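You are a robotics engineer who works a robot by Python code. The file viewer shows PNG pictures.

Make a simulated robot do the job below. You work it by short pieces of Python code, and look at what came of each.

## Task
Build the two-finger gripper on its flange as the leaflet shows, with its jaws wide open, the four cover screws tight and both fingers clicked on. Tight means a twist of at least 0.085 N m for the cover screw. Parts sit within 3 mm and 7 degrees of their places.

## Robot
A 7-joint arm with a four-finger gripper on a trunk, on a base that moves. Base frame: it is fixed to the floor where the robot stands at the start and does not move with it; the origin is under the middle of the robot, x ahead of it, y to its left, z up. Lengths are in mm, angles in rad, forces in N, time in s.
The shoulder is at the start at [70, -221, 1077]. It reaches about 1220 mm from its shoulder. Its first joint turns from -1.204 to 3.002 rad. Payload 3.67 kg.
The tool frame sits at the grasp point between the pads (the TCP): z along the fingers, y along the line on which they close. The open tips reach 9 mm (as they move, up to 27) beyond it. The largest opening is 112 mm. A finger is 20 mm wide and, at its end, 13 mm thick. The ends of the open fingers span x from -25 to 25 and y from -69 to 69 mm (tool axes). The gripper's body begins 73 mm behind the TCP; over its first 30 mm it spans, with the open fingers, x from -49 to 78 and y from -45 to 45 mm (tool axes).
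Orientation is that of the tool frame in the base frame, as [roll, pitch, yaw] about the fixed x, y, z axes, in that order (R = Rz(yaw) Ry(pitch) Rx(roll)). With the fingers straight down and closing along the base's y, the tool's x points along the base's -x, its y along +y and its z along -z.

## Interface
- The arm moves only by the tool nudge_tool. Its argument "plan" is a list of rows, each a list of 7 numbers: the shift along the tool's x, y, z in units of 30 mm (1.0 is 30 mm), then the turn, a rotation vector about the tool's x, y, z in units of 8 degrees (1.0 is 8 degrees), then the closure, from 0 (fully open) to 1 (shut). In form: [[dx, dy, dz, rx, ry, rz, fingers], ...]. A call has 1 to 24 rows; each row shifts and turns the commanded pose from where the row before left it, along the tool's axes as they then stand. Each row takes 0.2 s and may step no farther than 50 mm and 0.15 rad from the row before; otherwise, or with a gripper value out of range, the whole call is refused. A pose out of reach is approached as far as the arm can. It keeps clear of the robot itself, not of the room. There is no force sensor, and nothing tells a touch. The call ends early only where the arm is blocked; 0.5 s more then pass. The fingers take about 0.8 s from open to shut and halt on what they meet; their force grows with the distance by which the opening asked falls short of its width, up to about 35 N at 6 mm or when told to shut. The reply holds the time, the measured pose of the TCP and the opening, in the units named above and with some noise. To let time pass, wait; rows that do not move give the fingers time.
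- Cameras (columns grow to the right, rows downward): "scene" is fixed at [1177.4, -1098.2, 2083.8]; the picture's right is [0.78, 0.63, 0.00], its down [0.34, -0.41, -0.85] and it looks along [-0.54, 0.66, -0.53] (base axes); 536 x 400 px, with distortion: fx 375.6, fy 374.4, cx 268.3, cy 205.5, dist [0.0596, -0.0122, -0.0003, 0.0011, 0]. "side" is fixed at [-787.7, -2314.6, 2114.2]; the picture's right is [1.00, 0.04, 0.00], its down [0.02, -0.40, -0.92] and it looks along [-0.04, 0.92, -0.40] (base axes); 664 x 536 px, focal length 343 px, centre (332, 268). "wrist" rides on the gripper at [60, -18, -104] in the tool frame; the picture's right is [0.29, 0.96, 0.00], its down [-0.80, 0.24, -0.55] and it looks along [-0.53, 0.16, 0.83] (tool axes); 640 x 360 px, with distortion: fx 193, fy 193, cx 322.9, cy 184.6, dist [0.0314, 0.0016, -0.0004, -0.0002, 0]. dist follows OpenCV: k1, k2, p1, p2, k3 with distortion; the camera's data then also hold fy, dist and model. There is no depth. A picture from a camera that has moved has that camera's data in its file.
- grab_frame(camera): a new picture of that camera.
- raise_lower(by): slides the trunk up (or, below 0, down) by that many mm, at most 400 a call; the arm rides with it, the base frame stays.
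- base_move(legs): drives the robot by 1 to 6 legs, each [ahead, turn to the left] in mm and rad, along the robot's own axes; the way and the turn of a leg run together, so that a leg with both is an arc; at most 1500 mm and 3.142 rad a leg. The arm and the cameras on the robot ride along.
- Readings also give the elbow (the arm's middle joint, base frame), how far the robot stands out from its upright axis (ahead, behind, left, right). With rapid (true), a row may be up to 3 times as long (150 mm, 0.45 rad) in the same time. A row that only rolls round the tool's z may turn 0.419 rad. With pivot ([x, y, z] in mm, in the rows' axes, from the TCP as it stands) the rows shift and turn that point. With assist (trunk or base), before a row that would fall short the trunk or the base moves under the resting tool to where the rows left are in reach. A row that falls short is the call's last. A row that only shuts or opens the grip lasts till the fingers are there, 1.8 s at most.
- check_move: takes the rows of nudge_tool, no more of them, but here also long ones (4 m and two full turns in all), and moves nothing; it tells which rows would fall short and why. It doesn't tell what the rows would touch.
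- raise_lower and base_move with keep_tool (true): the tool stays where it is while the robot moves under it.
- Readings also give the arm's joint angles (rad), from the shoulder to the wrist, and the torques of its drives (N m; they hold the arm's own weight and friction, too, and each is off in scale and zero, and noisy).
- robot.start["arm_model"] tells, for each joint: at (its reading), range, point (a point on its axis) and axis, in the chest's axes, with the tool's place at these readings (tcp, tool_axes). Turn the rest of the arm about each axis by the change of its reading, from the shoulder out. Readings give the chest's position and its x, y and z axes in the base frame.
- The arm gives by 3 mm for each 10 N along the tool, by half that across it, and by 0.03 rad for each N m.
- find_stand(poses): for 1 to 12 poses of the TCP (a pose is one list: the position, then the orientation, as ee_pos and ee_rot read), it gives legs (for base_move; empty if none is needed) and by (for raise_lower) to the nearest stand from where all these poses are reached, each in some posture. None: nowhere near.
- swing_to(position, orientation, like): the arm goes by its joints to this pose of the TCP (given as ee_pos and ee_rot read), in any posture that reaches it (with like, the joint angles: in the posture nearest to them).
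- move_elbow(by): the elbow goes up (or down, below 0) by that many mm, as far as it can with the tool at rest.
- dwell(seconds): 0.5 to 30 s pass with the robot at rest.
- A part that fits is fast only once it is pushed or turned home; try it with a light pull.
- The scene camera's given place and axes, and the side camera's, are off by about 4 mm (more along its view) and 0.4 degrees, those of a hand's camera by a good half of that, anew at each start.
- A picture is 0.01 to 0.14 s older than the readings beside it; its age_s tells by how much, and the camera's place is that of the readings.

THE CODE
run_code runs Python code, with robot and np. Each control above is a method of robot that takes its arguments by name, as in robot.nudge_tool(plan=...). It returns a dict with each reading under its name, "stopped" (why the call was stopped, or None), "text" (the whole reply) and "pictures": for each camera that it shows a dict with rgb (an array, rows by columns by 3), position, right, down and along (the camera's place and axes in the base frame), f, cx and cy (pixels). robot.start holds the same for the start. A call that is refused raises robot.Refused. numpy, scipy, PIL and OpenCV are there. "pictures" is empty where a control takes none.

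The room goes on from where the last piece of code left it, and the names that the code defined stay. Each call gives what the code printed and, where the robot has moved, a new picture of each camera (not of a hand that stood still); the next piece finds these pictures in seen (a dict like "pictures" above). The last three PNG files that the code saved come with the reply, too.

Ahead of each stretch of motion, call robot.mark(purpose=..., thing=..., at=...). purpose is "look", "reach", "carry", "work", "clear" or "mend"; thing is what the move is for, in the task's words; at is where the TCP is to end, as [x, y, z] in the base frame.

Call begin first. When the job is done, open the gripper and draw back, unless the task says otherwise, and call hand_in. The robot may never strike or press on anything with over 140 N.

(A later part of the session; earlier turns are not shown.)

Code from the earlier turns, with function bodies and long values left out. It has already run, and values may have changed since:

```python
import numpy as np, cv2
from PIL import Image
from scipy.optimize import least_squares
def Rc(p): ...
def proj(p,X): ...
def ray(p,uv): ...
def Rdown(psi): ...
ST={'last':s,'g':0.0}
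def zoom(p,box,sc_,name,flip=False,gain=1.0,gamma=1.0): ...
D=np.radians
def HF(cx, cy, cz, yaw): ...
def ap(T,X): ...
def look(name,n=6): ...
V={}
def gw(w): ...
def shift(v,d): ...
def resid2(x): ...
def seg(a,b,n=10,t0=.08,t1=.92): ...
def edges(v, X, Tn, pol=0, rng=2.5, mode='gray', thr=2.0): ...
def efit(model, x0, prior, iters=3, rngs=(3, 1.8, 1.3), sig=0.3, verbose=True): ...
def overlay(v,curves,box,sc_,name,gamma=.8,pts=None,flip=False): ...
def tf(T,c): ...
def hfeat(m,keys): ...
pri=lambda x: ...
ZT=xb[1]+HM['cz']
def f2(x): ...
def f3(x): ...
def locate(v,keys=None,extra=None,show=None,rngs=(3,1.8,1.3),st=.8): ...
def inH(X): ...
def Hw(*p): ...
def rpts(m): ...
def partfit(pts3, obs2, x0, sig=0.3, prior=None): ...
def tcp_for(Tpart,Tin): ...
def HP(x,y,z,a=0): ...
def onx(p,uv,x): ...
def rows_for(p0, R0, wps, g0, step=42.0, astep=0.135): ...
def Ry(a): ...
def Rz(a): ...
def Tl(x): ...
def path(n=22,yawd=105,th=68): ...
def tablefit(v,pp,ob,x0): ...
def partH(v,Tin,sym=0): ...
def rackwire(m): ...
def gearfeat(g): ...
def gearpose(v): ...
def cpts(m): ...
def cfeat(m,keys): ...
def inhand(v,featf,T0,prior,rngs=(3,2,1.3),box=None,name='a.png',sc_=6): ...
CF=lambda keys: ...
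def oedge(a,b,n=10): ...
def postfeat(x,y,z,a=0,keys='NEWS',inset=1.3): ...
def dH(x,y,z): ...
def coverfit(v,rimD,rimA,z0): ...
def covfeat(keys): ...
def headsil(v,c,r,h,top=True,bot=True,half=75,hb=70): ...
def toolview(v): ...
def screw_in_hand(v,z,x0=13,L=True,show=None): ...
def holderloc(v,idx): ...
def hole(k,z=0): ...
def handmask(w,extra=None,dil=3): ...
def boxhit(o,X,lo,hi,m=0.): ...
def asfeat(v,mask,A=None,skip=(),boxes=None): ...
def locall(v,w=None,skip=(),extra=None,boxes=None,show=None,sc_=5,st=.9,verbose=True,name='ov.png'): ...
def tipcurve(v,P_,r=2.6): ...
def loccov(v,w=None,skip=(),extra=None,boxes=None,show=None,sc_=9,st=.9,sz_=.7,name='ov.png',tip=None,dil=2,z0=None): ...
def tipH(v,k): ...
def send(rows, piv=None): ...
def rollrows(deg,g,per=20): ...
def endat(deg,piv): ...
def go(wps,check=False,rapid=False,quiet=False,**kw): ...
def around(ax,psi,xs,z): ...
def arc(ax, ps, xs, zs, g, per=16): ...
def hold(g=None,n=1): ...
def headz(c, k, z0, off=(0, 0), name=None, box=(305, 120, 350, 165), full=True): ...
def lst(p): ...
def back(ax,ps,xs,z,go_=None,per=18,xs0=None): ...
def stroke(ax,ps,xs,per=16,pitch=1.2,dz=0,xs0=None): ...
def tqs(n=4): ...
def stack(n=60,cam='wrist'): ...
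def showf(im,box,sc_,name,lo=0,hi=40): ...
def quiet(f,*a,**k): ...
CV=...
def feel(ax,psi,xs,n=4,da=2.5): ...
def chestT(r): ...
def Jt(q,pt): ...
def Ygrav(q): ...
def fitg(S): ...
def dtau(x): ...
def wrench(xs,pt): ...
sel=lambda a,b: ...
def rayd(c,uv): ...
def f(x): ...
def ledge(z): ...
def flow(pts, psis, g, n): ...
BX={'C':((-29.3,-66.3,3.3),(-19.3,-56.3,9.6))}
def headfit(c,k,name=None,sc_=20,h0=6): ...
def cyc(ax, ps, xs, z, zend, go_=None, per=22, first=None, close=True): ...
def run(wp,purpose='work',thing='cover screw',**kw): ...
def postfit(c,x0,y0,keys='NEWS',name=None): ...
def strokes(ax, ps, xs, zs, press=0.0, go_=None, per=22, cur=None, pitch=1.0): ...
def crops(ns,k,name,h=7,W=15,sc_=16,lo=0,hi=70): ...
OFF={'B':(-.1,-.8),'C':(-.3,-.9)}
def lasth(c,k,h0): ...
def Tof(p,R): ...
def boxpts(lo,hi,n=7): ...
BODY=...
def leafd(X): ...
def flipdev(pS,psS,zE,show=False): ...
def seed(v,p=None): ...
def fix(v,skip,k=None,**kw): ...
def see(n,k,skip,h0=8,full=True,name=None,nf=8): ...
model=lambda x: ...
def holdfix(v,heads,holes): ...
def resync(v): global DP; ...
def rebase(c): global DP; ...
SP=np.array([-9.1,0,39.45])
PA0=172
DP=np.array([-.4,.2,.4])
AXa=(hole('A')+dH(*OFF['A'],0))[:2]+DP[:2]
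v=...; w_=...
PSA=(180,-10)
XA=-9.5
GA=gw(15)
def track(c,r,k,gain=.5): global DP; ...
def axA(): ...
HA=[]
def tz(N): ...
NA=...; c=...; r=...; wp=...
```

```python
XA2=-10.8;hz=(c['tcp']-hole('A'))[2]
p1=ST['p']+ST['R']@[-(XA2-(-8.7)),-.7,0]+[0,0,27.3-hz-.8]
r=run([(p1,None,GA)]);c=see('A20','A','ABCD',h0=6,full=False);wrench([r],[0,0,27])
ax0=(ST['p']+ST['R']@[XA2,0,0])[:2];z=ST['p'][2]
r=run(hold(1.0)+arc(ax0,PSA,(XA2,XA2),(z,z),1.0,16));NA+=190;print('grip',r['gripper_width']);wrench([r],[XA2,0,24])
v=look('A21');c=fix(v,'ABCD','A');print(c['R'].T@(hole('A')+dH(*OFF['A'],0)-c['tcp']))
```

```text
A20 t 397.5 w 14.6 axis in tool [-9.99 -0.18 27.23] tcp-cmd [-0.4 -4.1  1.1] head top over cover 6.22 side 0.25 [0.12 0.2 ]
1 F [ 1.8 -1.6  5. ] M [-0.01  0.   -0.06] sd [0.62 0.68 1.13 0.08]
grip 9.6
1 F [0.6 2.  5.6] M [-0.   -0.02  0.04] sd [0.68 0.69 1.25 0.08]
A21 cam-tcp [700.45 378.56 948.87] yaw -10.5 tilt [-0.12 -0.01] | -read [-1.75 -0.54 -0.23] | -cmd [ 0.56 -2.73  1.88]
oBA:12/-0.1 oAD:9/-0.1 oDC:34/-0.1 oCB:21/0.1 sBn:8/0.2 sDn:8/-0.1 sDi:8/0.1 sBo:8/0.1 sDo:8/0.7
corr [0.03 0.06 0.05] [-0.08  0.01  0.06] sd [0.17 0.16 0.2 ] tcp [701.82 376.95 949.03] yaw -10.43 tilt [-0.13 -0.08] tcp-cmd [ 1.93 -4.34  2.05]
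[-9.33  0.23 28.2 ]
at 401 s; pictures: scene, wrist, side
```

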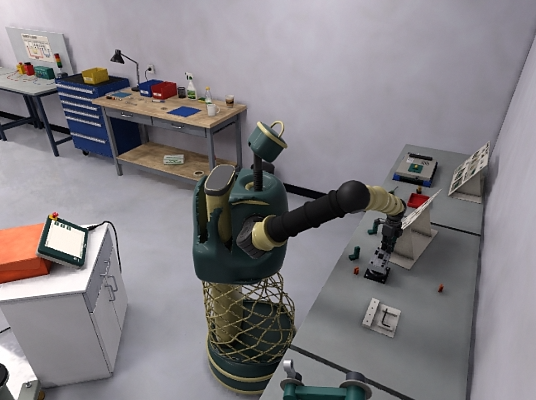

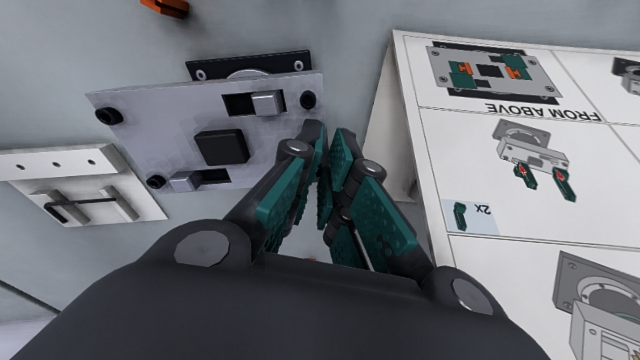

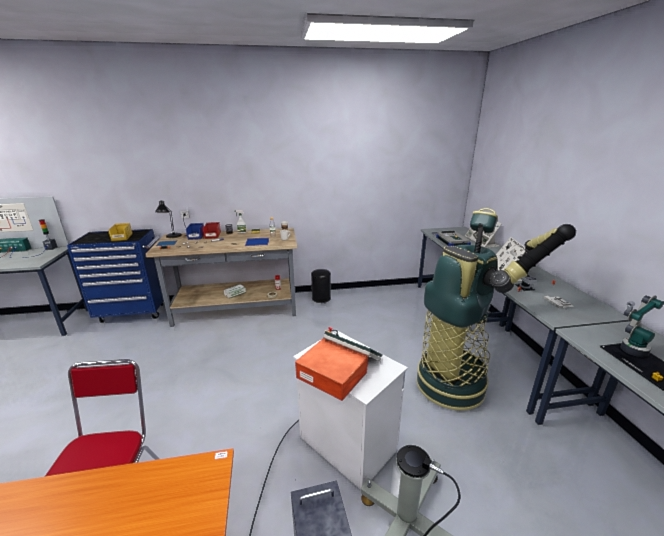

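```python
r=run(hold(GA)+arc(ax0,PSA[::-1],(XA2,XA2),(z,z+.4),GA,21.2))
c=see('A22','A','ABCD',h0=6,full=False,name='a.png');wrench([r],[0,0,27]);print(HA)
for n in['A18','A19','A110','A20','A22']:
    print(n,[round(quiet(headz,CV[n],k,6,OFF[k],full=f_)[0],2) for k,f_ in(('A',False),('D',False),('B',True),('C',True))])
crops(['A18','A19','A110','A20','A22'],'A','b.png',h=6,sc_=20,hi=110)
```

```text
A22 t 403.5 w 15.3 axis in tool [-10.45  -0.62  27.36] tcp-cmd [ 0.1 -4.3  0.8] head top over cover 6.04 side 0.32 [0.12 0.19]
1 F [ 0.9 -1.9  3.9] M [-0.    0.    0.11] sd [0.62 0.68 1.12 0.08]
[(180, np.float64(10.450810798783573)), (370, np.float64(10.095549068477728)), (560, np.float64(9.532711423645848)), (750, np.float64(9.08571582884143)), (940, np.float64(8.474345405636456)), (1130, np.float64(7.7683015945352745)), (1320, np.float64(7.332825946039178)), (1510, np.float64(6.916219493639608)), (1700, np.float64(6.498690454849739)), (1890, np.float64(6.350720105116265)), (2080, np.float64(6.092852015314261))]
A18 [np.float64(6.54), np.float64(5.65), np.float64(5.79), np.float64(5.44)]
A19 [np.float64(6.4), np.float64(5.68), np.float64(5.89), np.float64(5.64)]
A110 [np.float64(6.17), np.float64(5.69), np.float64(5.8), np.float64(5.6)]
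A20 [np.float64(6.22), np.float64(5.63), np.float64(5.78), np.float64(5.5)]
A22 [np.float64(6.04), np.float64(5.79), np.float64(5.83), np.float64(5.53)]
at 403 s; pictures: scene, wrist, side, a.png, b.png
```

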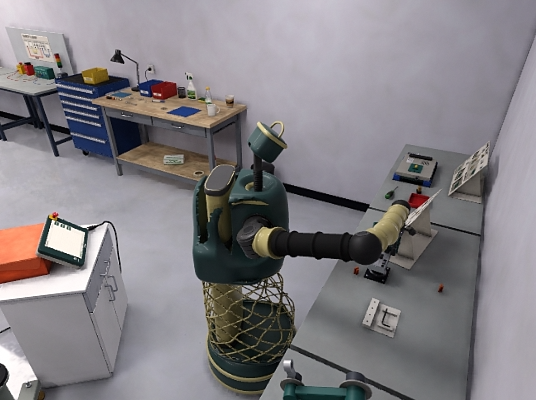

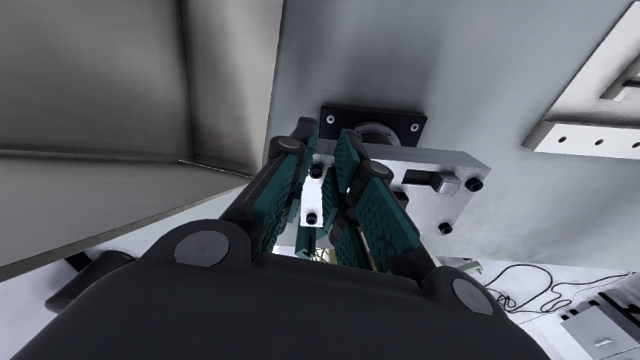

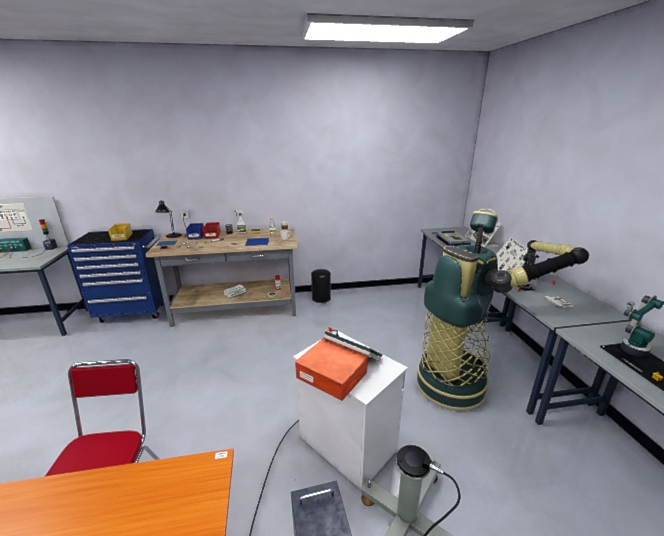

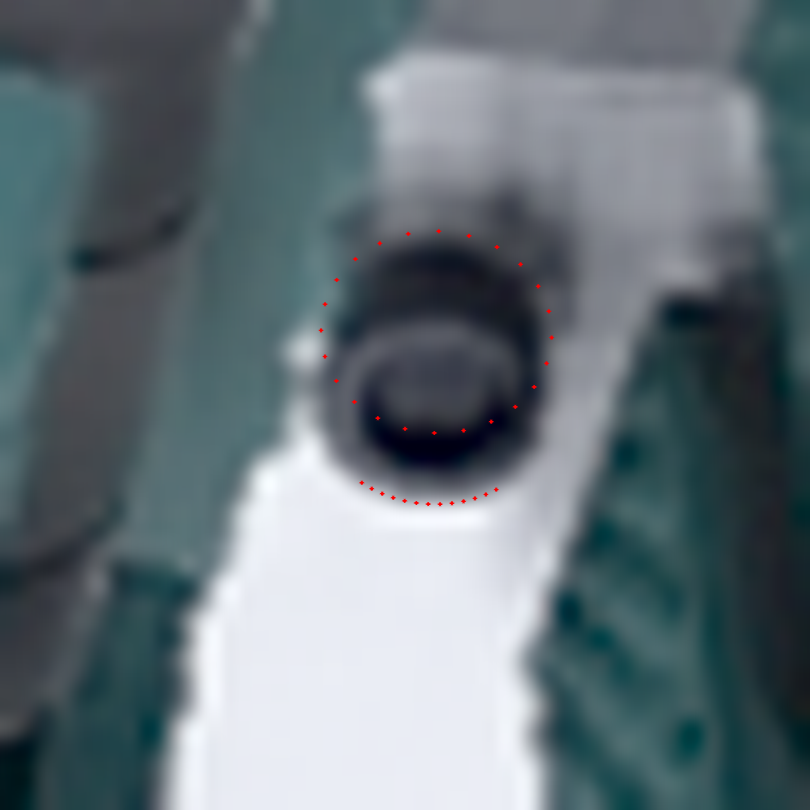

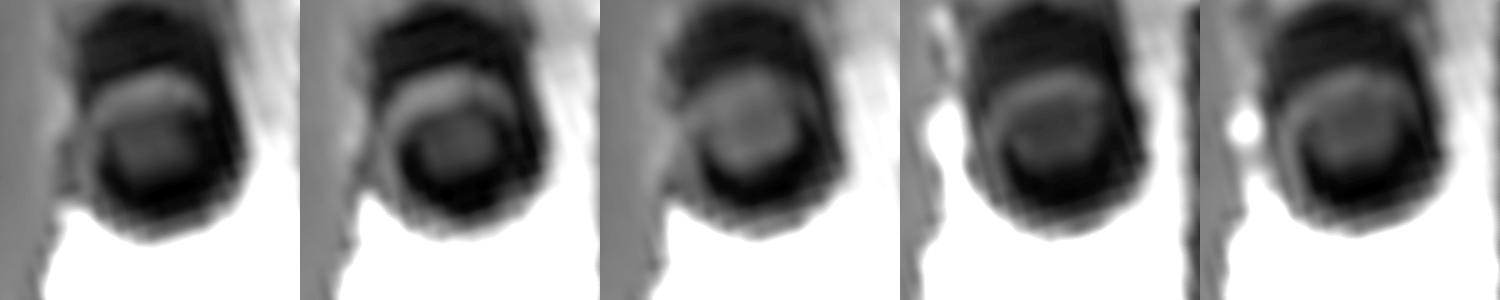

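```python
ax0=(ST['p']+ST['R']@[XA2,0,0])[:2];z=ST['p'][2]
r=run(hold(1.0)+arc(ax0,(180,30),(XA2,XA2),(z,z-1.0),1.0,15));NA+=150;print('grip',r['gripper_width']);wrench([r],[XA2,0,24])
v=look('A23');c=fix(v,'ABCD','A');print(c['R'].T@(hole('A')+dH(*OFF['A'],0)-c['tcp']))
r=run(hold(GA)+arc(ax0,(30,180),(XA2,XA2),(z-1,z+.4),GA,21.5))
c=see('A24','A','ABCD',h0=6,full=False,name='a.png');wrench([r],[0,0,27])
for n in['A20','A22','A24']:
    print(n,[round(quiet(headz,CV[n],k,6,OFF[k],full=f_)[0],2) for k,f_ in(('A',False),('D',False),('B',True),('C',True))])
crops(['A110','A20','A22','A24'],'A','b.png',h=6,sc_=20,hi=110)
```

```text
grip 9.1
1 F [-1.1 -1.5  9.4] M [-0.   -0.01  0.02] sd [0.71 0.66 1.22 0.08]
A23 cam-tcp [701.94 370.97 949.33] yaw 30.69 tilt [0.4  0.04] | -read [-0.96 -0.73 -0.37] | -cmd [ 0.77 -3.03  2.95]
oBA:17/-0.1 oAD:11/-0.0 oDC:21/-0.2 oCB:5/0.2 sBn:8/0.3 sDn:8/0.1 sBi:8/0.2 sDi:8/0.2 sBo:8/0.2 sDo:8/0.5
corr [0.02 0.09 0.05] [-0.06 -0.01  0.03] sd [0.18 0.18 0.12] tcp [702.04 370.01 948.6 ] yaw 30.72 tilt [ 0.41 -0.02] tcp-cmd [ 0.87 -4.    2.21]
[-10.3    0.21  27.84]
A24 t 409.0 w 14.7 axis in tool [-11.21  -0.95  27.64] tcp-cmd [ 0.9 -4.8  0.7] head top over cover 6.50 side 0.32 [0.12 0.2 ]
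1 F [ 1.  -0.9  6.1] M [0.   0.01 0.03] sd [0.62 0.68 1.12 0.08]
A20 [np.float64(6.22), np.float64(5.63), np.float64(5.78), np.float64(5.5)]
A22 [np.float64(6.04), np.float64(5.79), np.float64(5.83), np.float64(5.53)]
A24 [np.float64(6.5), np.float64(5.85), np.float64(5.74), np.float64(5.57)]
at 409 s; pictures: scene, wrist, side, a.png, b.png
```

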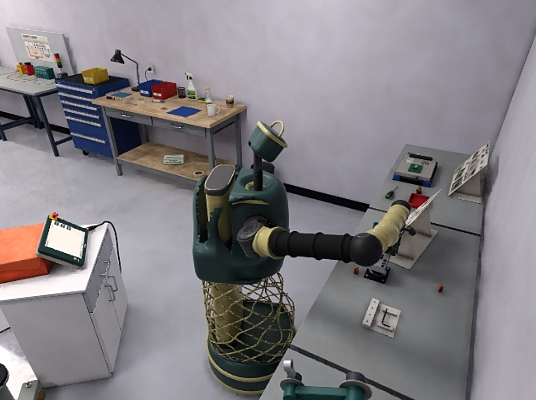

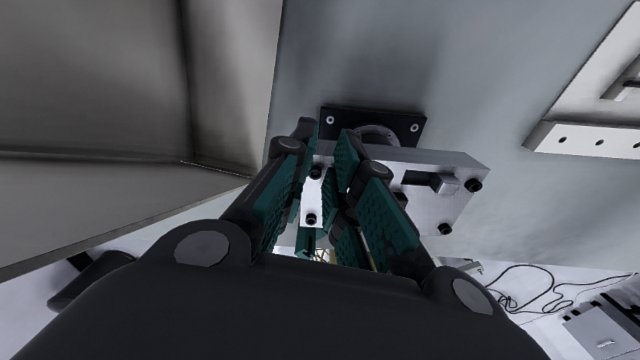

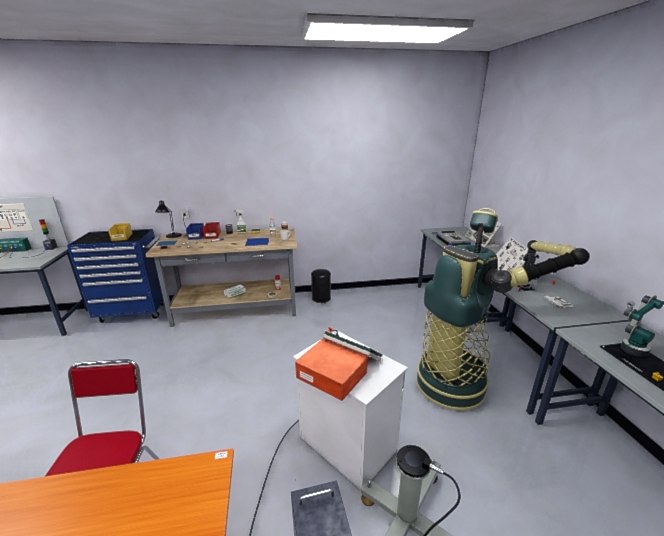

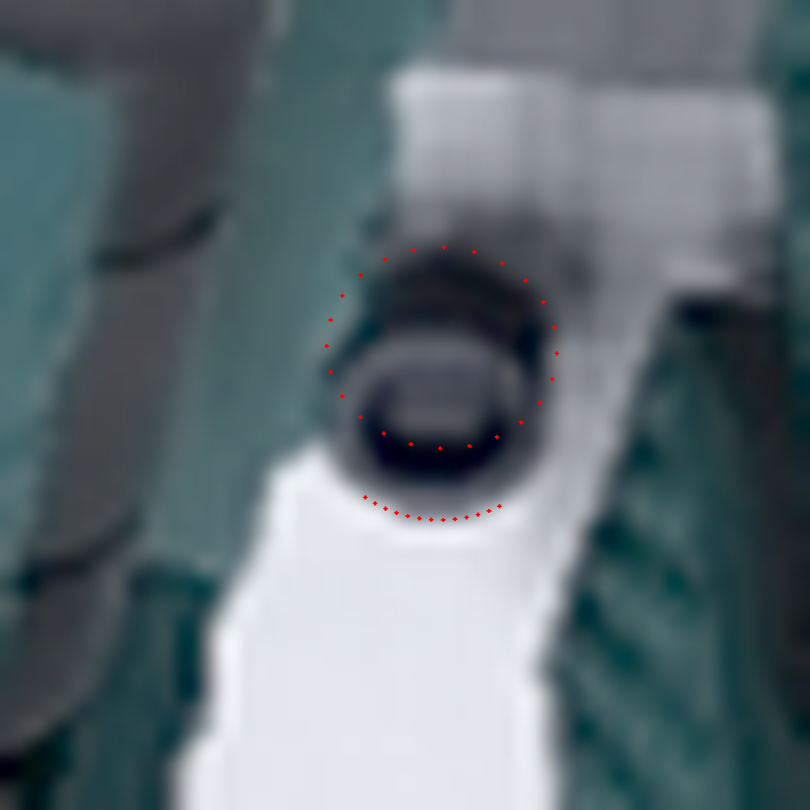

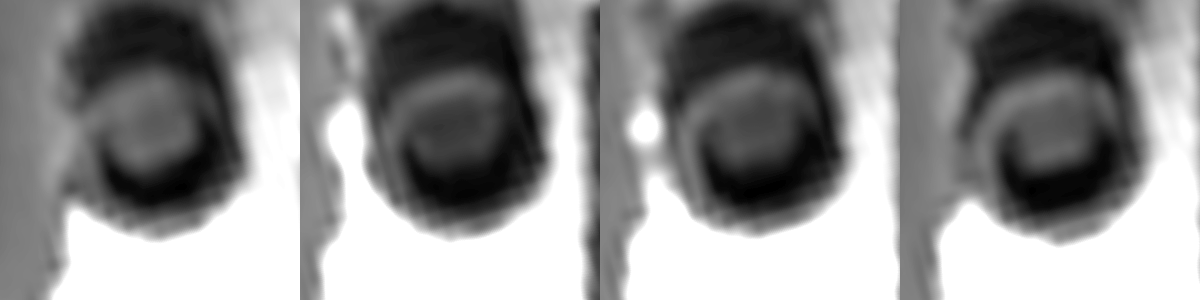

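```python
ALL={}
for n in V:
    ALL[n]=CV.get(n,V[n])
CV['D7']=quiet(loccov,V['D7'],skip='BCD',extra=[np.array([[320,115],[340,115],[340,143],[320,143]])],boxes=[BX['B'],BX['C']]);ALL['D7']=CV['D7']
def bestviews(P_,n=12):
    out=[]
    for k,c in ALL.items():
        d=np.array(P_)-c['position'];z=d@Rc(c)[2]
        if z<30:continue
        u=proj(c,np.array(P_,float))[0]
        if 25<u[0]<615 and 20<u[1]<340 and handmask(c['read']['gripper_width'])[int(u[1]),int(u[0])]==0:out.append((round(z),k,u.round(0),c['position'].round(0)))
    out.sort(key=lambda a:a[0]);return out[:n]
for P_ in[(570,345,870),(545,608,870)]:
    print(P_)
    for o in bestviews(P_,22):print('  ',o)
zoom(V['D7'],(390,0,520,70),9,'a.png',gamma=.6);zoom(V['B7'],(20,40,180,130),8,'b.png',gamma=.6);zoom(V['D7'],(435,185,520,265),12,'c.png',gamma=.6)
```

```text
(570, 345, 870)
Traceback (most recent call last):
  File "code157", line 15, in <module>
    for o in bestviews(P_,22):print('  ',o)
             ~~~~~~~~~^^^^^^^
  File "code157", line 11, in bestviews
    if 25<u[0]<615 and 20<u[1]<340 and handmask(c['read']['gripper_width'])[int(u[1]),int(u[0])]==0:out.append((round(z),k,u.round(0),c['position'].round(0)))
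                                                ~^^^^^^^^
KeyError: 'read'
at 409 s; pictures: none, as the robot has not moved
```

```python
def bestviews(P_,n=12):
    out=[]
    for k,c in ALL.items():
        if 'read' not in c:continue
        d=np.array(P_)-c['position'];z=d@Rc(c)[2]
        if z<30:continue
        u=proj(c,np.array(P_,float))[0]
        if 25<u[0]<615 and 20<u[1]<340 and handmask(c['read']['gripper_width'])[int(u[1]),int(u[0])]==0:out.append((round(z),k,lst(u.round(0)),lst(c['position'].round(0))))
    out.sort(key=lambda a:a[0]);return out[:n]
for P_ in[(570,345,870),(545,608,870)]:
    print(P_)
    for o in bestviews(P_,22):print('  ',o)
zoom(V['D7'],(390,0,520,70),9,'a.png',gamma=.6);zoom(V['B7'],(20,40,180,130),8,'b.png',gamma=.6);zoom(V['D7'],(435,185,520,265),12,'c.png',gamma=.6)
```

```text
(570, 345, 870)
   (142, 'D7', [436.0, 24.0], [652.0, 327.0, 1051.0])
   (162, 'B7', [94.0, 84.0], [746.0, 295.0, 1051.0])
   (234, 'A8', [419.0, 206.0], [760.0, 326.0, 1050.0])
   (239, 'S7', [411.0, 210.0], [696.0, 200.0, 1051.0])
   (239, 'S8', [411.0, 210.0], [696.0, 200.0, 1051.0])
   (239, 'S9', [410.0, 210.0], [695.0, 200.0, 1051.0])
   (244, 'S6', [410.0, 208.0], [698.0, 199.0, 1056.0])
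   (247, 'S5', [410.0, 206.0], [699.0, 199.0, 1060.0])
   (251, 'S4', [407.0, 203.0], [698.0, 201.0, 1065.0])
   (267, 'A14', [310.0, 241.0], [779.0, 391.0, 1048.0])
   (267, 'A110', [310.0, 241.0], [778.0, 390.0, 1049.0])
   (267, 'A20', [310.0, 242.0], [780.0, 392.0, 1048.0])
   (267, 'A22', [309.0, 242.0], [780.0, 392.0, 1048.0])
   (268, 'A13', [310.0, 240.0], [778.0, 391.0, 1049.0])
   (268, 'A15', [310.0, 241.0], [780.0, 391.0, 1049.0])
   (268, 'A16', [310.0, 241.0], [780.0, 391.0, 1049.0])
   (268, 'A17', [310.0, 241.0], [780.0, 391.0, 1049.0])
   (268, 'A18', [309.0, 241.0], [780.0, 391.0, 1049.0])
   (268, 'A19', [310.0, 241.0], [780.0, 391.0, 1049.0])
   (268, 'A24', [309.0, 242.0], [781.0, 391.0, 1048.0])
   (269, 'A12', [310.0, 240.0], [780.0, 391.0, 1051.0])
   (270, 'A10', [311.0, 240.0], [780.0, 391.0, 1052.0])
(545, 608, 870)
   (221, 'A23', [575.0, 192.0], [659.0, 327.0, 1049.0])
   (235, 'A22', [84.0, 215.0], [780.0, 392.0, 1048.0])
   (237, 'A13', [87.0, 212.0], [778.0, 391.0, 1049.0])
   (237, 'A14', [87.0, 214.0], [779.0, 391.0, 1048.0])
   (237, 'A15', [87.0, 214.0], [780.0, 391.0, 1049.0])
   (237, 'A17', [87.0, 214.0], [780.0, 391.0, 1049.0])
   (237, 'A18', [87.0, 214.0], [780.0, 391.0, 1049.0])
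   (237, 'A110', [88.0, 213.0], [778.0, 390.0, 1049.0])
   (237, 'A20', [87.0, 216.0], [780.0, 392.0, 1048.0])
   (237, 'A24', [86.0, 215.0], [781.0, 391.0, 1048.0])
   (238, 'A16', [88.0, 213.0], [780.0, 391.0, 1049.0])
   (238, 'A19', [88.0, 213.0], [780.0, 391.0, 1049.0])
   (239, 'A12', [89.0, 213.0], [780.0, 391.0, 1051.0])
   (240, 'A11', [90.0, 213.0], [780.0, 392.0, 1052.0])
   (241, 'A10', [92.0, 213.0], [780.0, 391.0, 1052.0])
   (259, 'D9', [160.0, 235.0], [705.0, 363.0, 1049.0])
   (260, 'D8', [159.0, 234.0], [705.0, 363.0, 1051.0])
   (267, 'A7', [130.0, 233.0], [783.0, 383.0, 1058.0])
   (270, 'D7', [477.0, 241.0], [652.0, 327.0, 1051.0])
   (270, 'A6', [133.0, 232.0], [784.0, 384.0, 1060.0])
   (272, 'A5', [134.0, 228.0], [780.0, 383.0, 1065.0])
at 409 s; pictures: a.png, b.png, c.png
```

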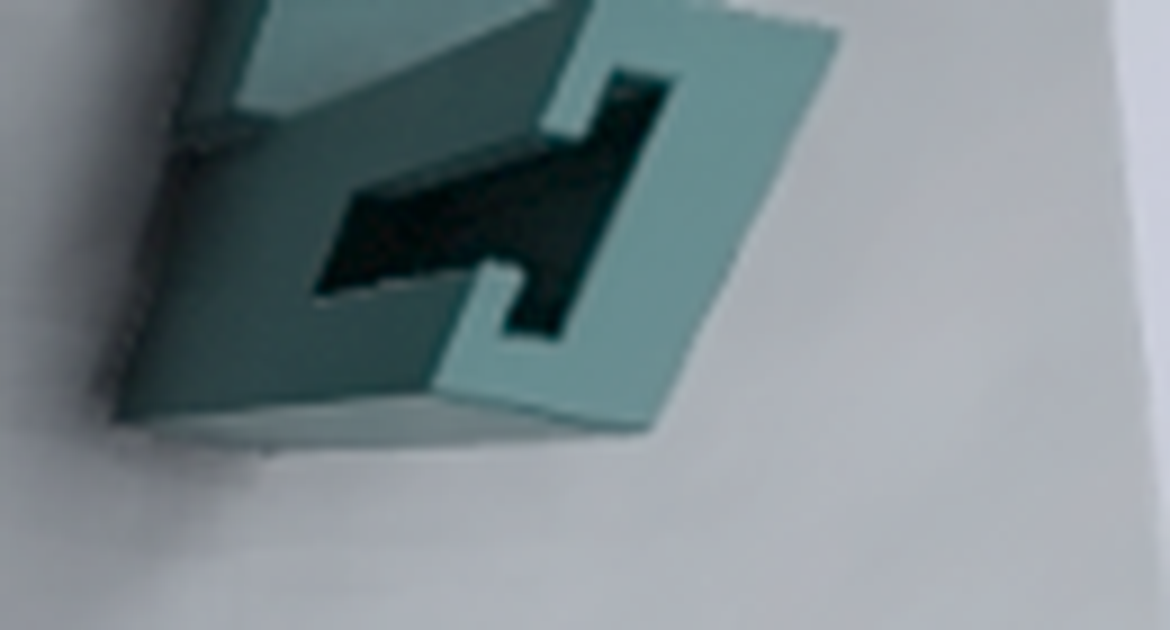

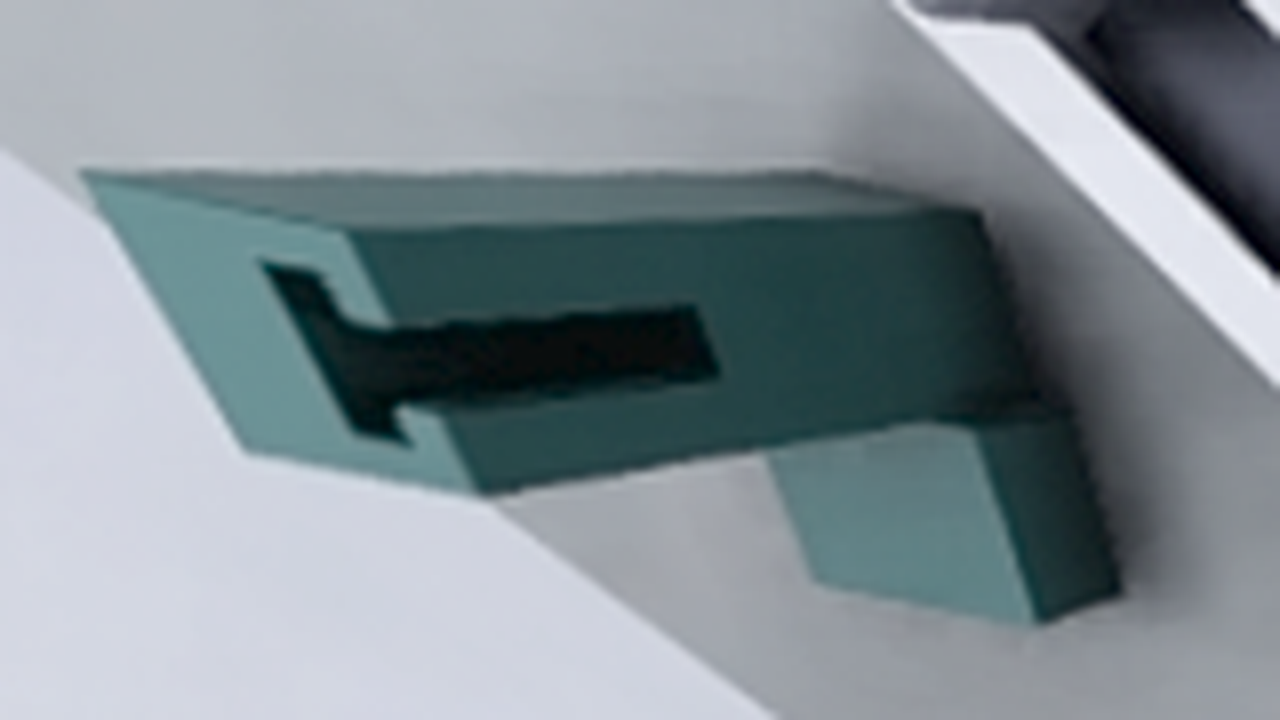

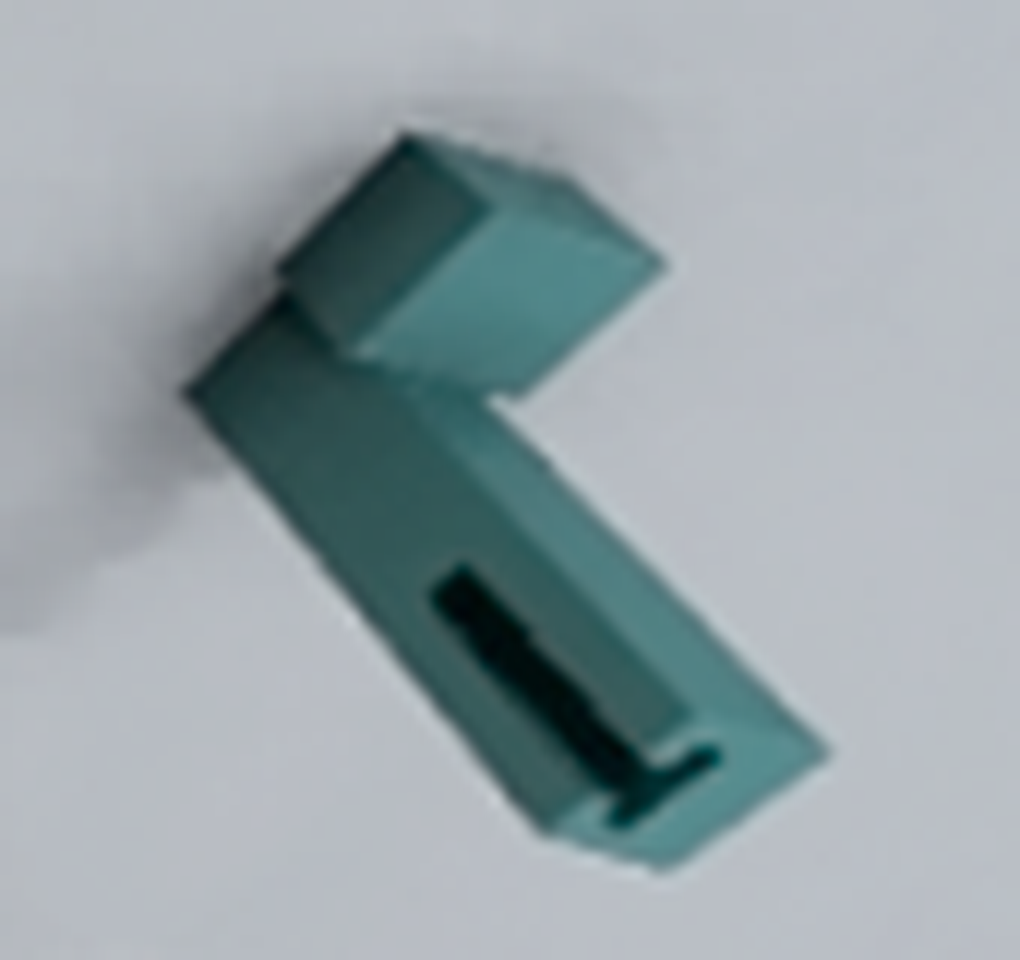

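```python
FN=['a','b','H','fx0','fx1','fy','fh','s1','t1','s2','t2','z0']
def fpts(m):
    a,b,H,fx0,fx1,fy,fh,s1,t1,s2,t2,z0=[m[k] for k in FN];P_={}
    for n,sx in(('l',-1),('r',1)):
        for f_,sy in(('f',-1),('b',1)):
            P_['T'+f_+n]=(sx*a,sy*b,H);P_['B'+f_+n]=(sx*a,sy*b,0)
            P_['F'+f_+n]=(-fx1 if sx<0 else -fx0,sy*fy,fh);P_['G'+f_+n]=(-fx1 if sx<0 else -fx0,sy*fy,0)
            P_['H'+f_+n]=(sx*s2,-b+t1+(t2 if sy>0 else 0),H)
        P_['S'+n]=(sx*s1,-b,H);P_['Z'+n]=(sx*s1,-b,z0);P_['L'+n]=(sx*s1,-b+t1,H)
    return {k:np.array(v,float) for k,v in P_.items()}
def zp(box,sc_,d):return {k:np.array(box)+np.array(v)/sc_-.5 for k,v in d.items()}
FO=[('B7',0,zp((20,40),8,dict(Tbr=(80,172),Tfr=(350,232),Tfl=(488,495),Tbl=(245,452),Bfr=(980,212),Bbr=(815,173),Ffl=(1038,622),Fbl=(817,582),Ffr=(972,430),Gfl=(1122,593),Gfr=(1072,408),Sr=(392,330),Sl=(443,410),Zr=(695,305),Zl=(720,377),Hbr=(260,260),Hbl=(358,435),Hfr=(322,273),Hfl=(412,447)))),
 ('D7',0,zp((390,0),9,dict(Tfr=(432,388),Tbr=(650,430),Tbl=(842,35),Bfr=(113,420),Sr=(482,260),Sl=(540,132),Zr=(313,297),Zl=(355,195),Hbr=(560,340),Hbl=(680,78),Hfr=(503,333),Hfl=(615,68),Ffr=(233,107)))),
 ('D7',1,zp((435,185),12,dict(Tfr=(545,830),Tbr=(665,872),Tbl=(830,750),Tfl=(697,713),Bfr=(183,392),Ffl=(492,207),Fbl=(668,265),Fbr=(515,400),Ffr=(343,357),Gfl=(408,132),Gfr=(278,270),Gbl=(568,180),Zr=(430,600),Zl=(465,565))))]
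x0=np.r_[11,9,72,12,36,12.8,15,3.5,3.5,6.5,4,40, 570,345,D(90), 545,608,D(70)]
def f(x):
    P_=fpts(dict(zip(FN,x)));o=[]
    for n,i,ob in FO:
        T=HF(x[12+3*i],x[13+3*i],ZT,x[14+3*i]);o+=[proj(ALL[n],ap(T,P_[k]))[0]-u for k,u in ob.items()]
    return np.concatenate(o)
so=least_squares(f,x0,x_scale='jac',loss='soft_l1',f_scale=.4);FM=dict(zip(FN,so.x));print({k:round(v,2) for k,v in FM.items()});print(so.x[12:14],np.degrees(so.x[14]),so.x[15:17],np.degrees(so.x[17]),'rms',np.sqrt((f(so.x)**2).mean()),np.abs(f(so.x)).max())
FP=[so.x[12:15].copy(),so.x[15:18].copy()]
EDG=['Tfl Tfr','Tfr Tbr','Tbr Tbl','Tbl Tfl','Tfl Bfl','Tfr Bfr','Tbr Bbr','Tbl Bbl','Bfl Bfr','Bfr Bbr','Ffl Ffr','Ffl Fbl','Fbl Fbr','Gfl Gfr','Gfl Gbl','Ffl Gfl','Fbl Gbl','Sl Zl','Sr Zr','Zl Zr','Hbl Hbr']
def fwire(T,m=None,n=7):
    P_=fpts(m or FM);return [ap(T,seg(P_[e.split()[0]],P_[e.split()[1]],n,0,1)[0]) for e in EDG]
def TF(i):return HF(FP[i][0],FP[i][1],ZT,FP[i][2])
def showpart(n,W,sc_=5,pad=12):
    c=ALL[n] if isinstance(n,str) else n;u=proj(c,np.vstack(W));lo=np.maximum(u.min(0)-pad,0).astype(int);hi=np.minimum(u.max(0)+pad,[640,360]).astype(int)
    sc_=min(600/(hi-lo)[0],500/(hi-lo)[1]);overlay(c,W,(lo[0],lo[1],hi[0],hi[1]),sc_,'a.png',gamma=.65);im=np.array(Image.open('a.png'));o=np.zeros((500,600,3),np.uint8);o[:im.shape[0],:im.shape[1]]=im[:500,:600];return o
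ALL['A23']=quiet(fix,V['A23'],'ABCD','A') if False else V['A23']
ims=[showpart(n,fwire(TF(i))) for n,i in[('B7',0),('D7',0),('S9',0),('D7',1),('A22',1),('D9',1)]]
Image.fromarray(np.vstack([np.hstack(ims[:3]),np.hstack(ims[3:])])).save('a.png')
```

```text
{'a': np.float64(10.59), 'b': np.float64(8.75), 'H': np.float64(68.19), 'fx0': np.float64(10.96), 'fx1': np.float64(34.23), 'fy': np.float64(12.32), 'fh': np.float64(15.72), 's1': np.float64(3.32), 't1': np.float64(3.57), 's2': np.float64(6.93), 't2': np.float64(4.25), 'z0': np.float64(41.1)}
[565.49 349.23] 56.355143083522904 [540.54 606.06] 46.7082224098929 rms 0.31005421241584924 0.8651152634332924
at 409 s; pictures: a.png
```

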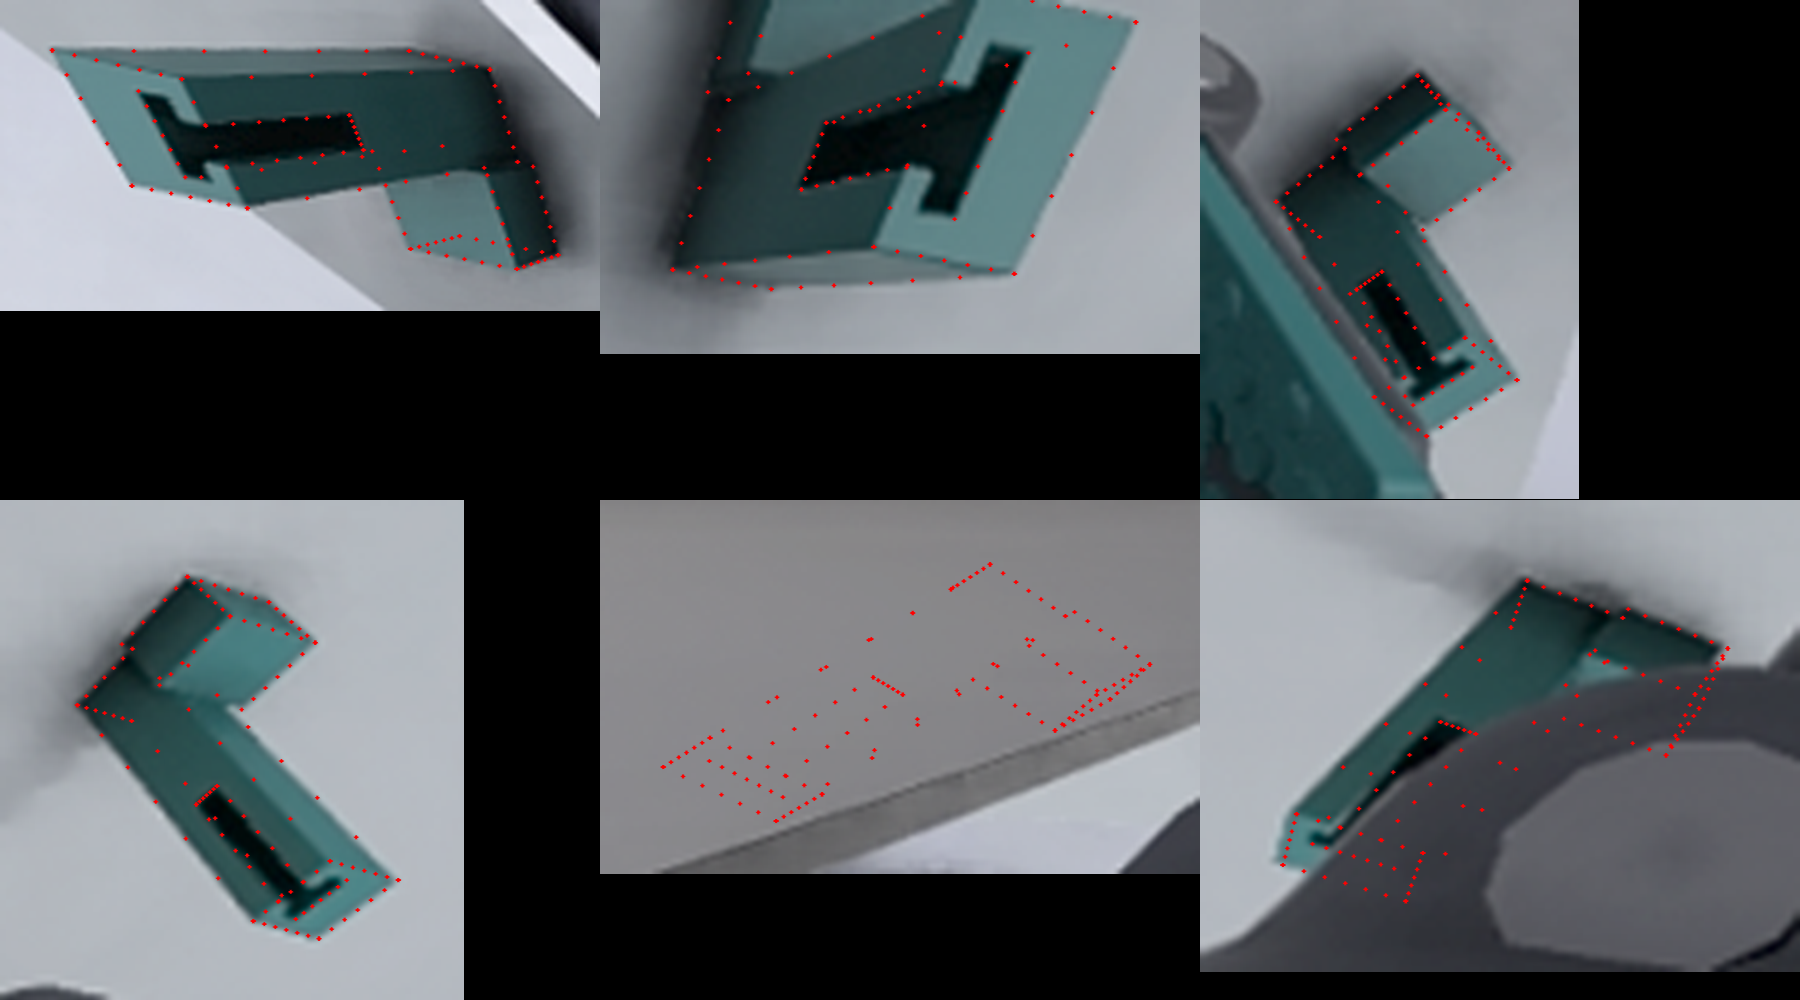

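```python
ST['p']=ST['p']-[-.7,4.5,1.0];DP=np.zeros(3)
SM=[np.array([[315,125],[335,125],[335,155],[315,155]])];BX['A']=((18.9,55,3.3),(28.9,65,9.6))
axc=(hole('C')+dH(*OFF['C'],0))[:2]
pg,_=around(axc,130,11,hole('C')[2]+37)
wp=[(ST['p']+[0,0,19],None,GA)];p0=ST['p'].copy();ST['p']=wp[0][0]
wp+=flow([[700,310,968],pg+[0,6,8],pg],(180,130),gw(18),6);ST['p']=p0
print([lst(w[0]) for w in wp],[round(leafd(w[0]+BODY@Rdown(D(180)).T)) for w in wp[:2]])
r=run(wp,'reach')
c=see('C20','C','ABCD',h0=5.6,name='a.png')
```

```text
[[722.0, 374.9, 965.8], [714.6, 352.0, 967.1], [707.1, 329.8, 967.8], [699.4, 308.3, 968.0], [689.3, 285.2, 967.6], [681.5, 265.3, 966.4], [680.9, 255.1, 957.8]] [13, 36]
C20 t 410.9 w 17.9 axis in tool [12.32  1.93 37.73] tcp-cmd [0.6 2.2 0.7] head top over cover 5.77 side -0.46 [0.21 0.09]
at 411 s; pictures: scene, wrist, side, a.png
```

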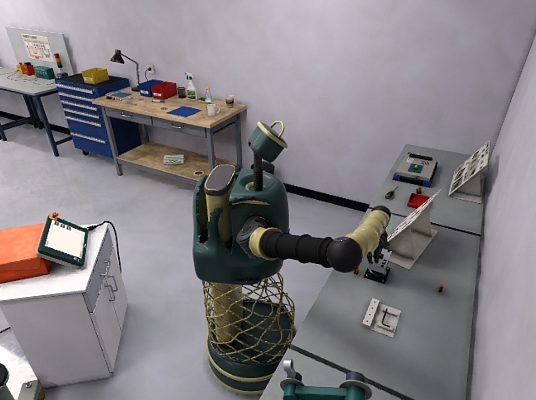

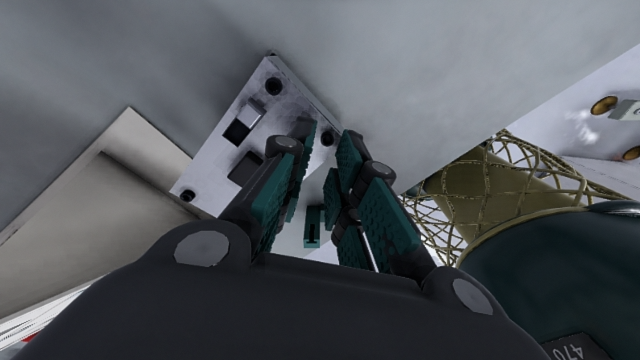

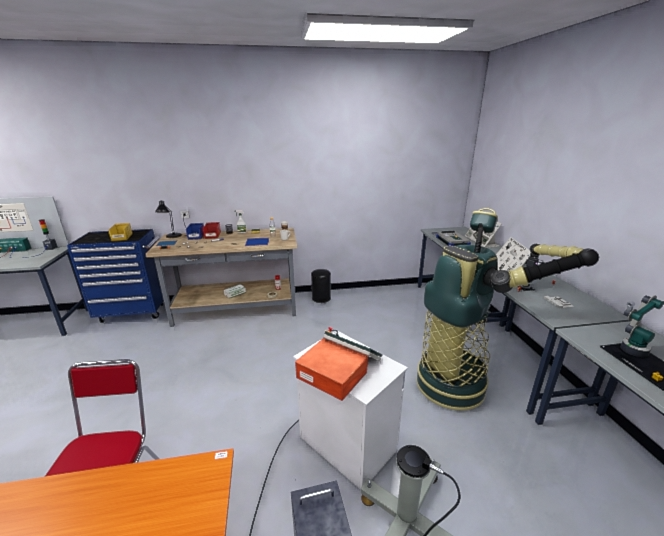

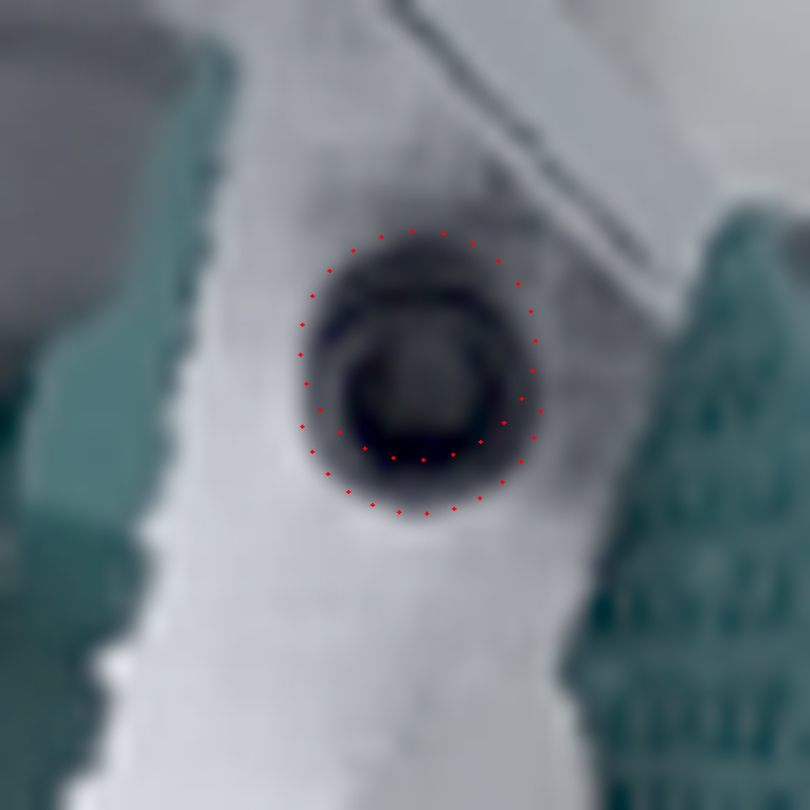

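```python
rebase(c);p1=ST['p']+c['R']@[1.4,2.2,37.73-26.5]
r=run([(ST['p']+c['R']@[1.4,2.2,4],None,None),(p1,None,None)],'reach')
c=see('C21','C','ABCD',h0=5.6);wrench([r],[0,0,27]);ax_=c['R'].T@(hole('C')+dH(*OFF['C'],0)-c['tcp'])
if ax_[2]<28.0:
    xs=float(ax_[0]);ax0=(ST['p']+ST['R']@[xs,0,0])[:2];z=ST['p'][2]
    r=run(hold(1.0)+arc(ax0,(130,-10),(xs,xs),(z,z-.6),1.0,14));print('grip',r['gripper_width']);wrench([r],[xs,0,24])
    c=see('C22','C','ABCD',h0=5.6,full=False)
```

```text
C21 t 411.5 w 17.7 axis in tool [ 9.82 -0.66 27.12] tcp-cmd [ 0.4 -1.1  0.6] head top over cover 5.99 side -0.52 [0.18 0.09]
1 F [-0.8 -1.5  2.7] M [0.01 0.01 0.02] sd [0.66 0.68 1.29 0.08]
grip 8.5
1 F [-1.1 -0.6  8.6] M [-0.01 -0.02  0.07] sd [0.69 0.7  1.37 0.08]
C22 t 414.4 w 8.5 axis in tool [ 8.77 -0.23 27.98] tcp-cmd [ 0.  -0.3  2. ] head top over cover 6.01 side 0.00 [0.25 0.34]
at 414 s; pictures: scene, wrist, side
```

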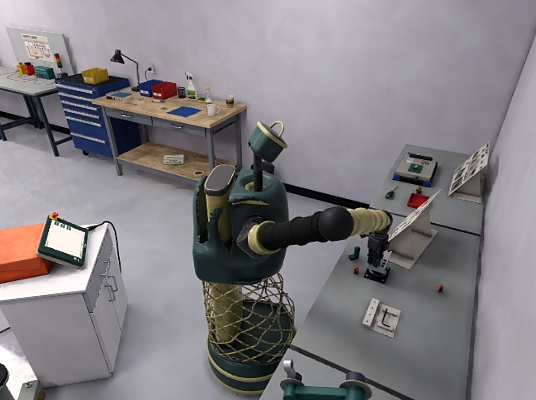

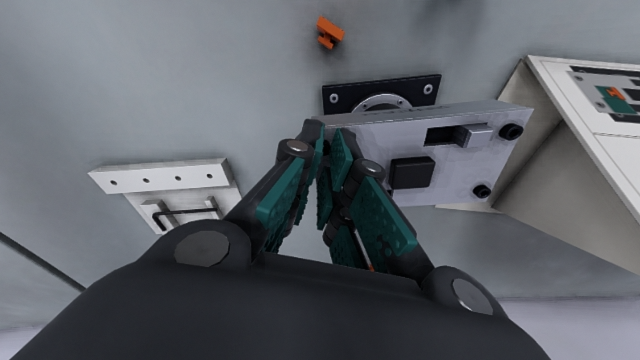

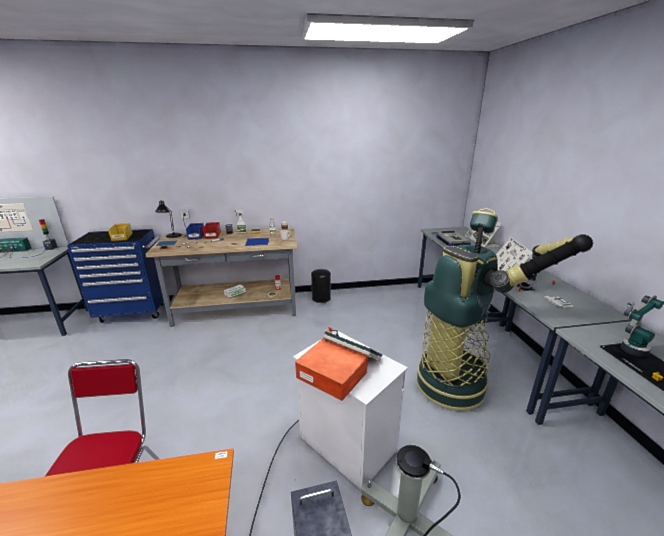

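```python
def relrot(a,b):
    # relative pose from optical flow of the still scene; depth from the cover and table planes
    g0,g1=[cv2.cvtColor(x['rgb'],cv2.COLOR_RGB2GRAY) for x in(a,b)]
    mk=(1-handmask(20,dil=8))*255;pts=cv2.goodFeaturesToTrack(g0,400,.005,6,mask=mk.astype(np.uint8));p1,ok,_=cv2.calcOpticalFlowPyrLK(g0,g1,pts,None,winSize=(13,13),maxLevel=2,criteria=(3,60,1e-4))
    p0=pts[ok[:,0]==1,0];p1=p1[ok[:,0]==1,0];d=ray(a,p0);X=[];U=[]
    for dd,u in zip(d,p1):
        if dd[2]>-.2:continue
        t=lambda z:a['position']+dd*(z-a['position'][2])/dd[2]
        P_=t(922);h=inH(P_)
        if abs(h[0])<38 and abs(h[1])<71:X.append(P_);U.append(u)
        else:
            P_=t(828)
            if P_[0]>500 and P_[1]<420:X.append(P_);U.append(u)
    X=np.array(X);U=np.array(U);so=least_squares(lambda x:(proj(shift(a,x),X)-U).ravel(),np.zeros(6),loss='soft_l1',f_scale=.1,x_scale=[1,1,1,.01,.01,.01])
    sd=np.sqrt(np.diag(np.linalg.inv(so.jac.T@so.jac)))*1.48*np.median(np.abs(so.fun));print(len(X),'shift',so.x[:3].round(2),'rot deg',np.degrees(so.x[3:]).round(3),'sd',np.degrees(sd[3:]).round(3));return so.x
robot.mark(purpose='clear',thing='cover screw',at=lst(ST['p']+[0,0,3]))
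r=go([(ST['p']+[0,0,2.5],None,None)]);wrench([r],[8.8,0,24])
a=quiet(fix,quiet(look,'C23',14),'ABCD','C')
r=go(hold(gw(34)));wrench([r],[8.8,0,24])
b=quiet(fix,quiet(look,'C24',14),'ABCD','C');x=relrot(a,b);print('twist released %.3f N m'%(-x[5]/.03),a['tcp'],b['tcp'],b['tcp']-ST['p'])
```

```text
1 rows; err [0.2  1.59 0.28] rot err [ 0.52  0.14 -0.06]
t 414.7 pos [696.9 247.2 949.5] rot [3.133, -0.004, 2.966] w 8.5 stop None q [2.4, 0.602, 0.778, 2.117, -1.07, -1.066, 1.836] tq [51.29, -9.8, 6.07, -11.18, 0.21, -0.79, 0.19]
1 F [ 0.7 -2.5  2.8] M [-0.01 -0.02  0.  ] sd [0.69 0.7  1.37 0.08]
1 rows; err [-0.4  -1.51 -0.02] rot err [ 0.08 -0.07 -0.29]
t 415.3 pos [696.3 244.1 949.2] rot [3.14, 0.001, 2.962] w 33.6 stop None q [2.402, 0.599, 0.775, 2.121, -1.072, -1.068, 1.841] tq [50.79, -8.27, 6.29, -13.99, -0.08, -0.25, 0.12]
1 F [-1.   0.1  2.4] M [-0.01  0.01 -0.05] sd [0.69 0.7  1.37 0.08]
98 shift [-0.89 -0.96 -0.29] rot deg [-0.29 -0.15 -0.12] sd [0.04 0.05 0.02]
twist released 0.068 N m [696.71 245.2  948.71] [696.26 244.29 947.75] [-0.44 -1.32 -1.48]
at 415 s; pictures: scene, wrist, side
```

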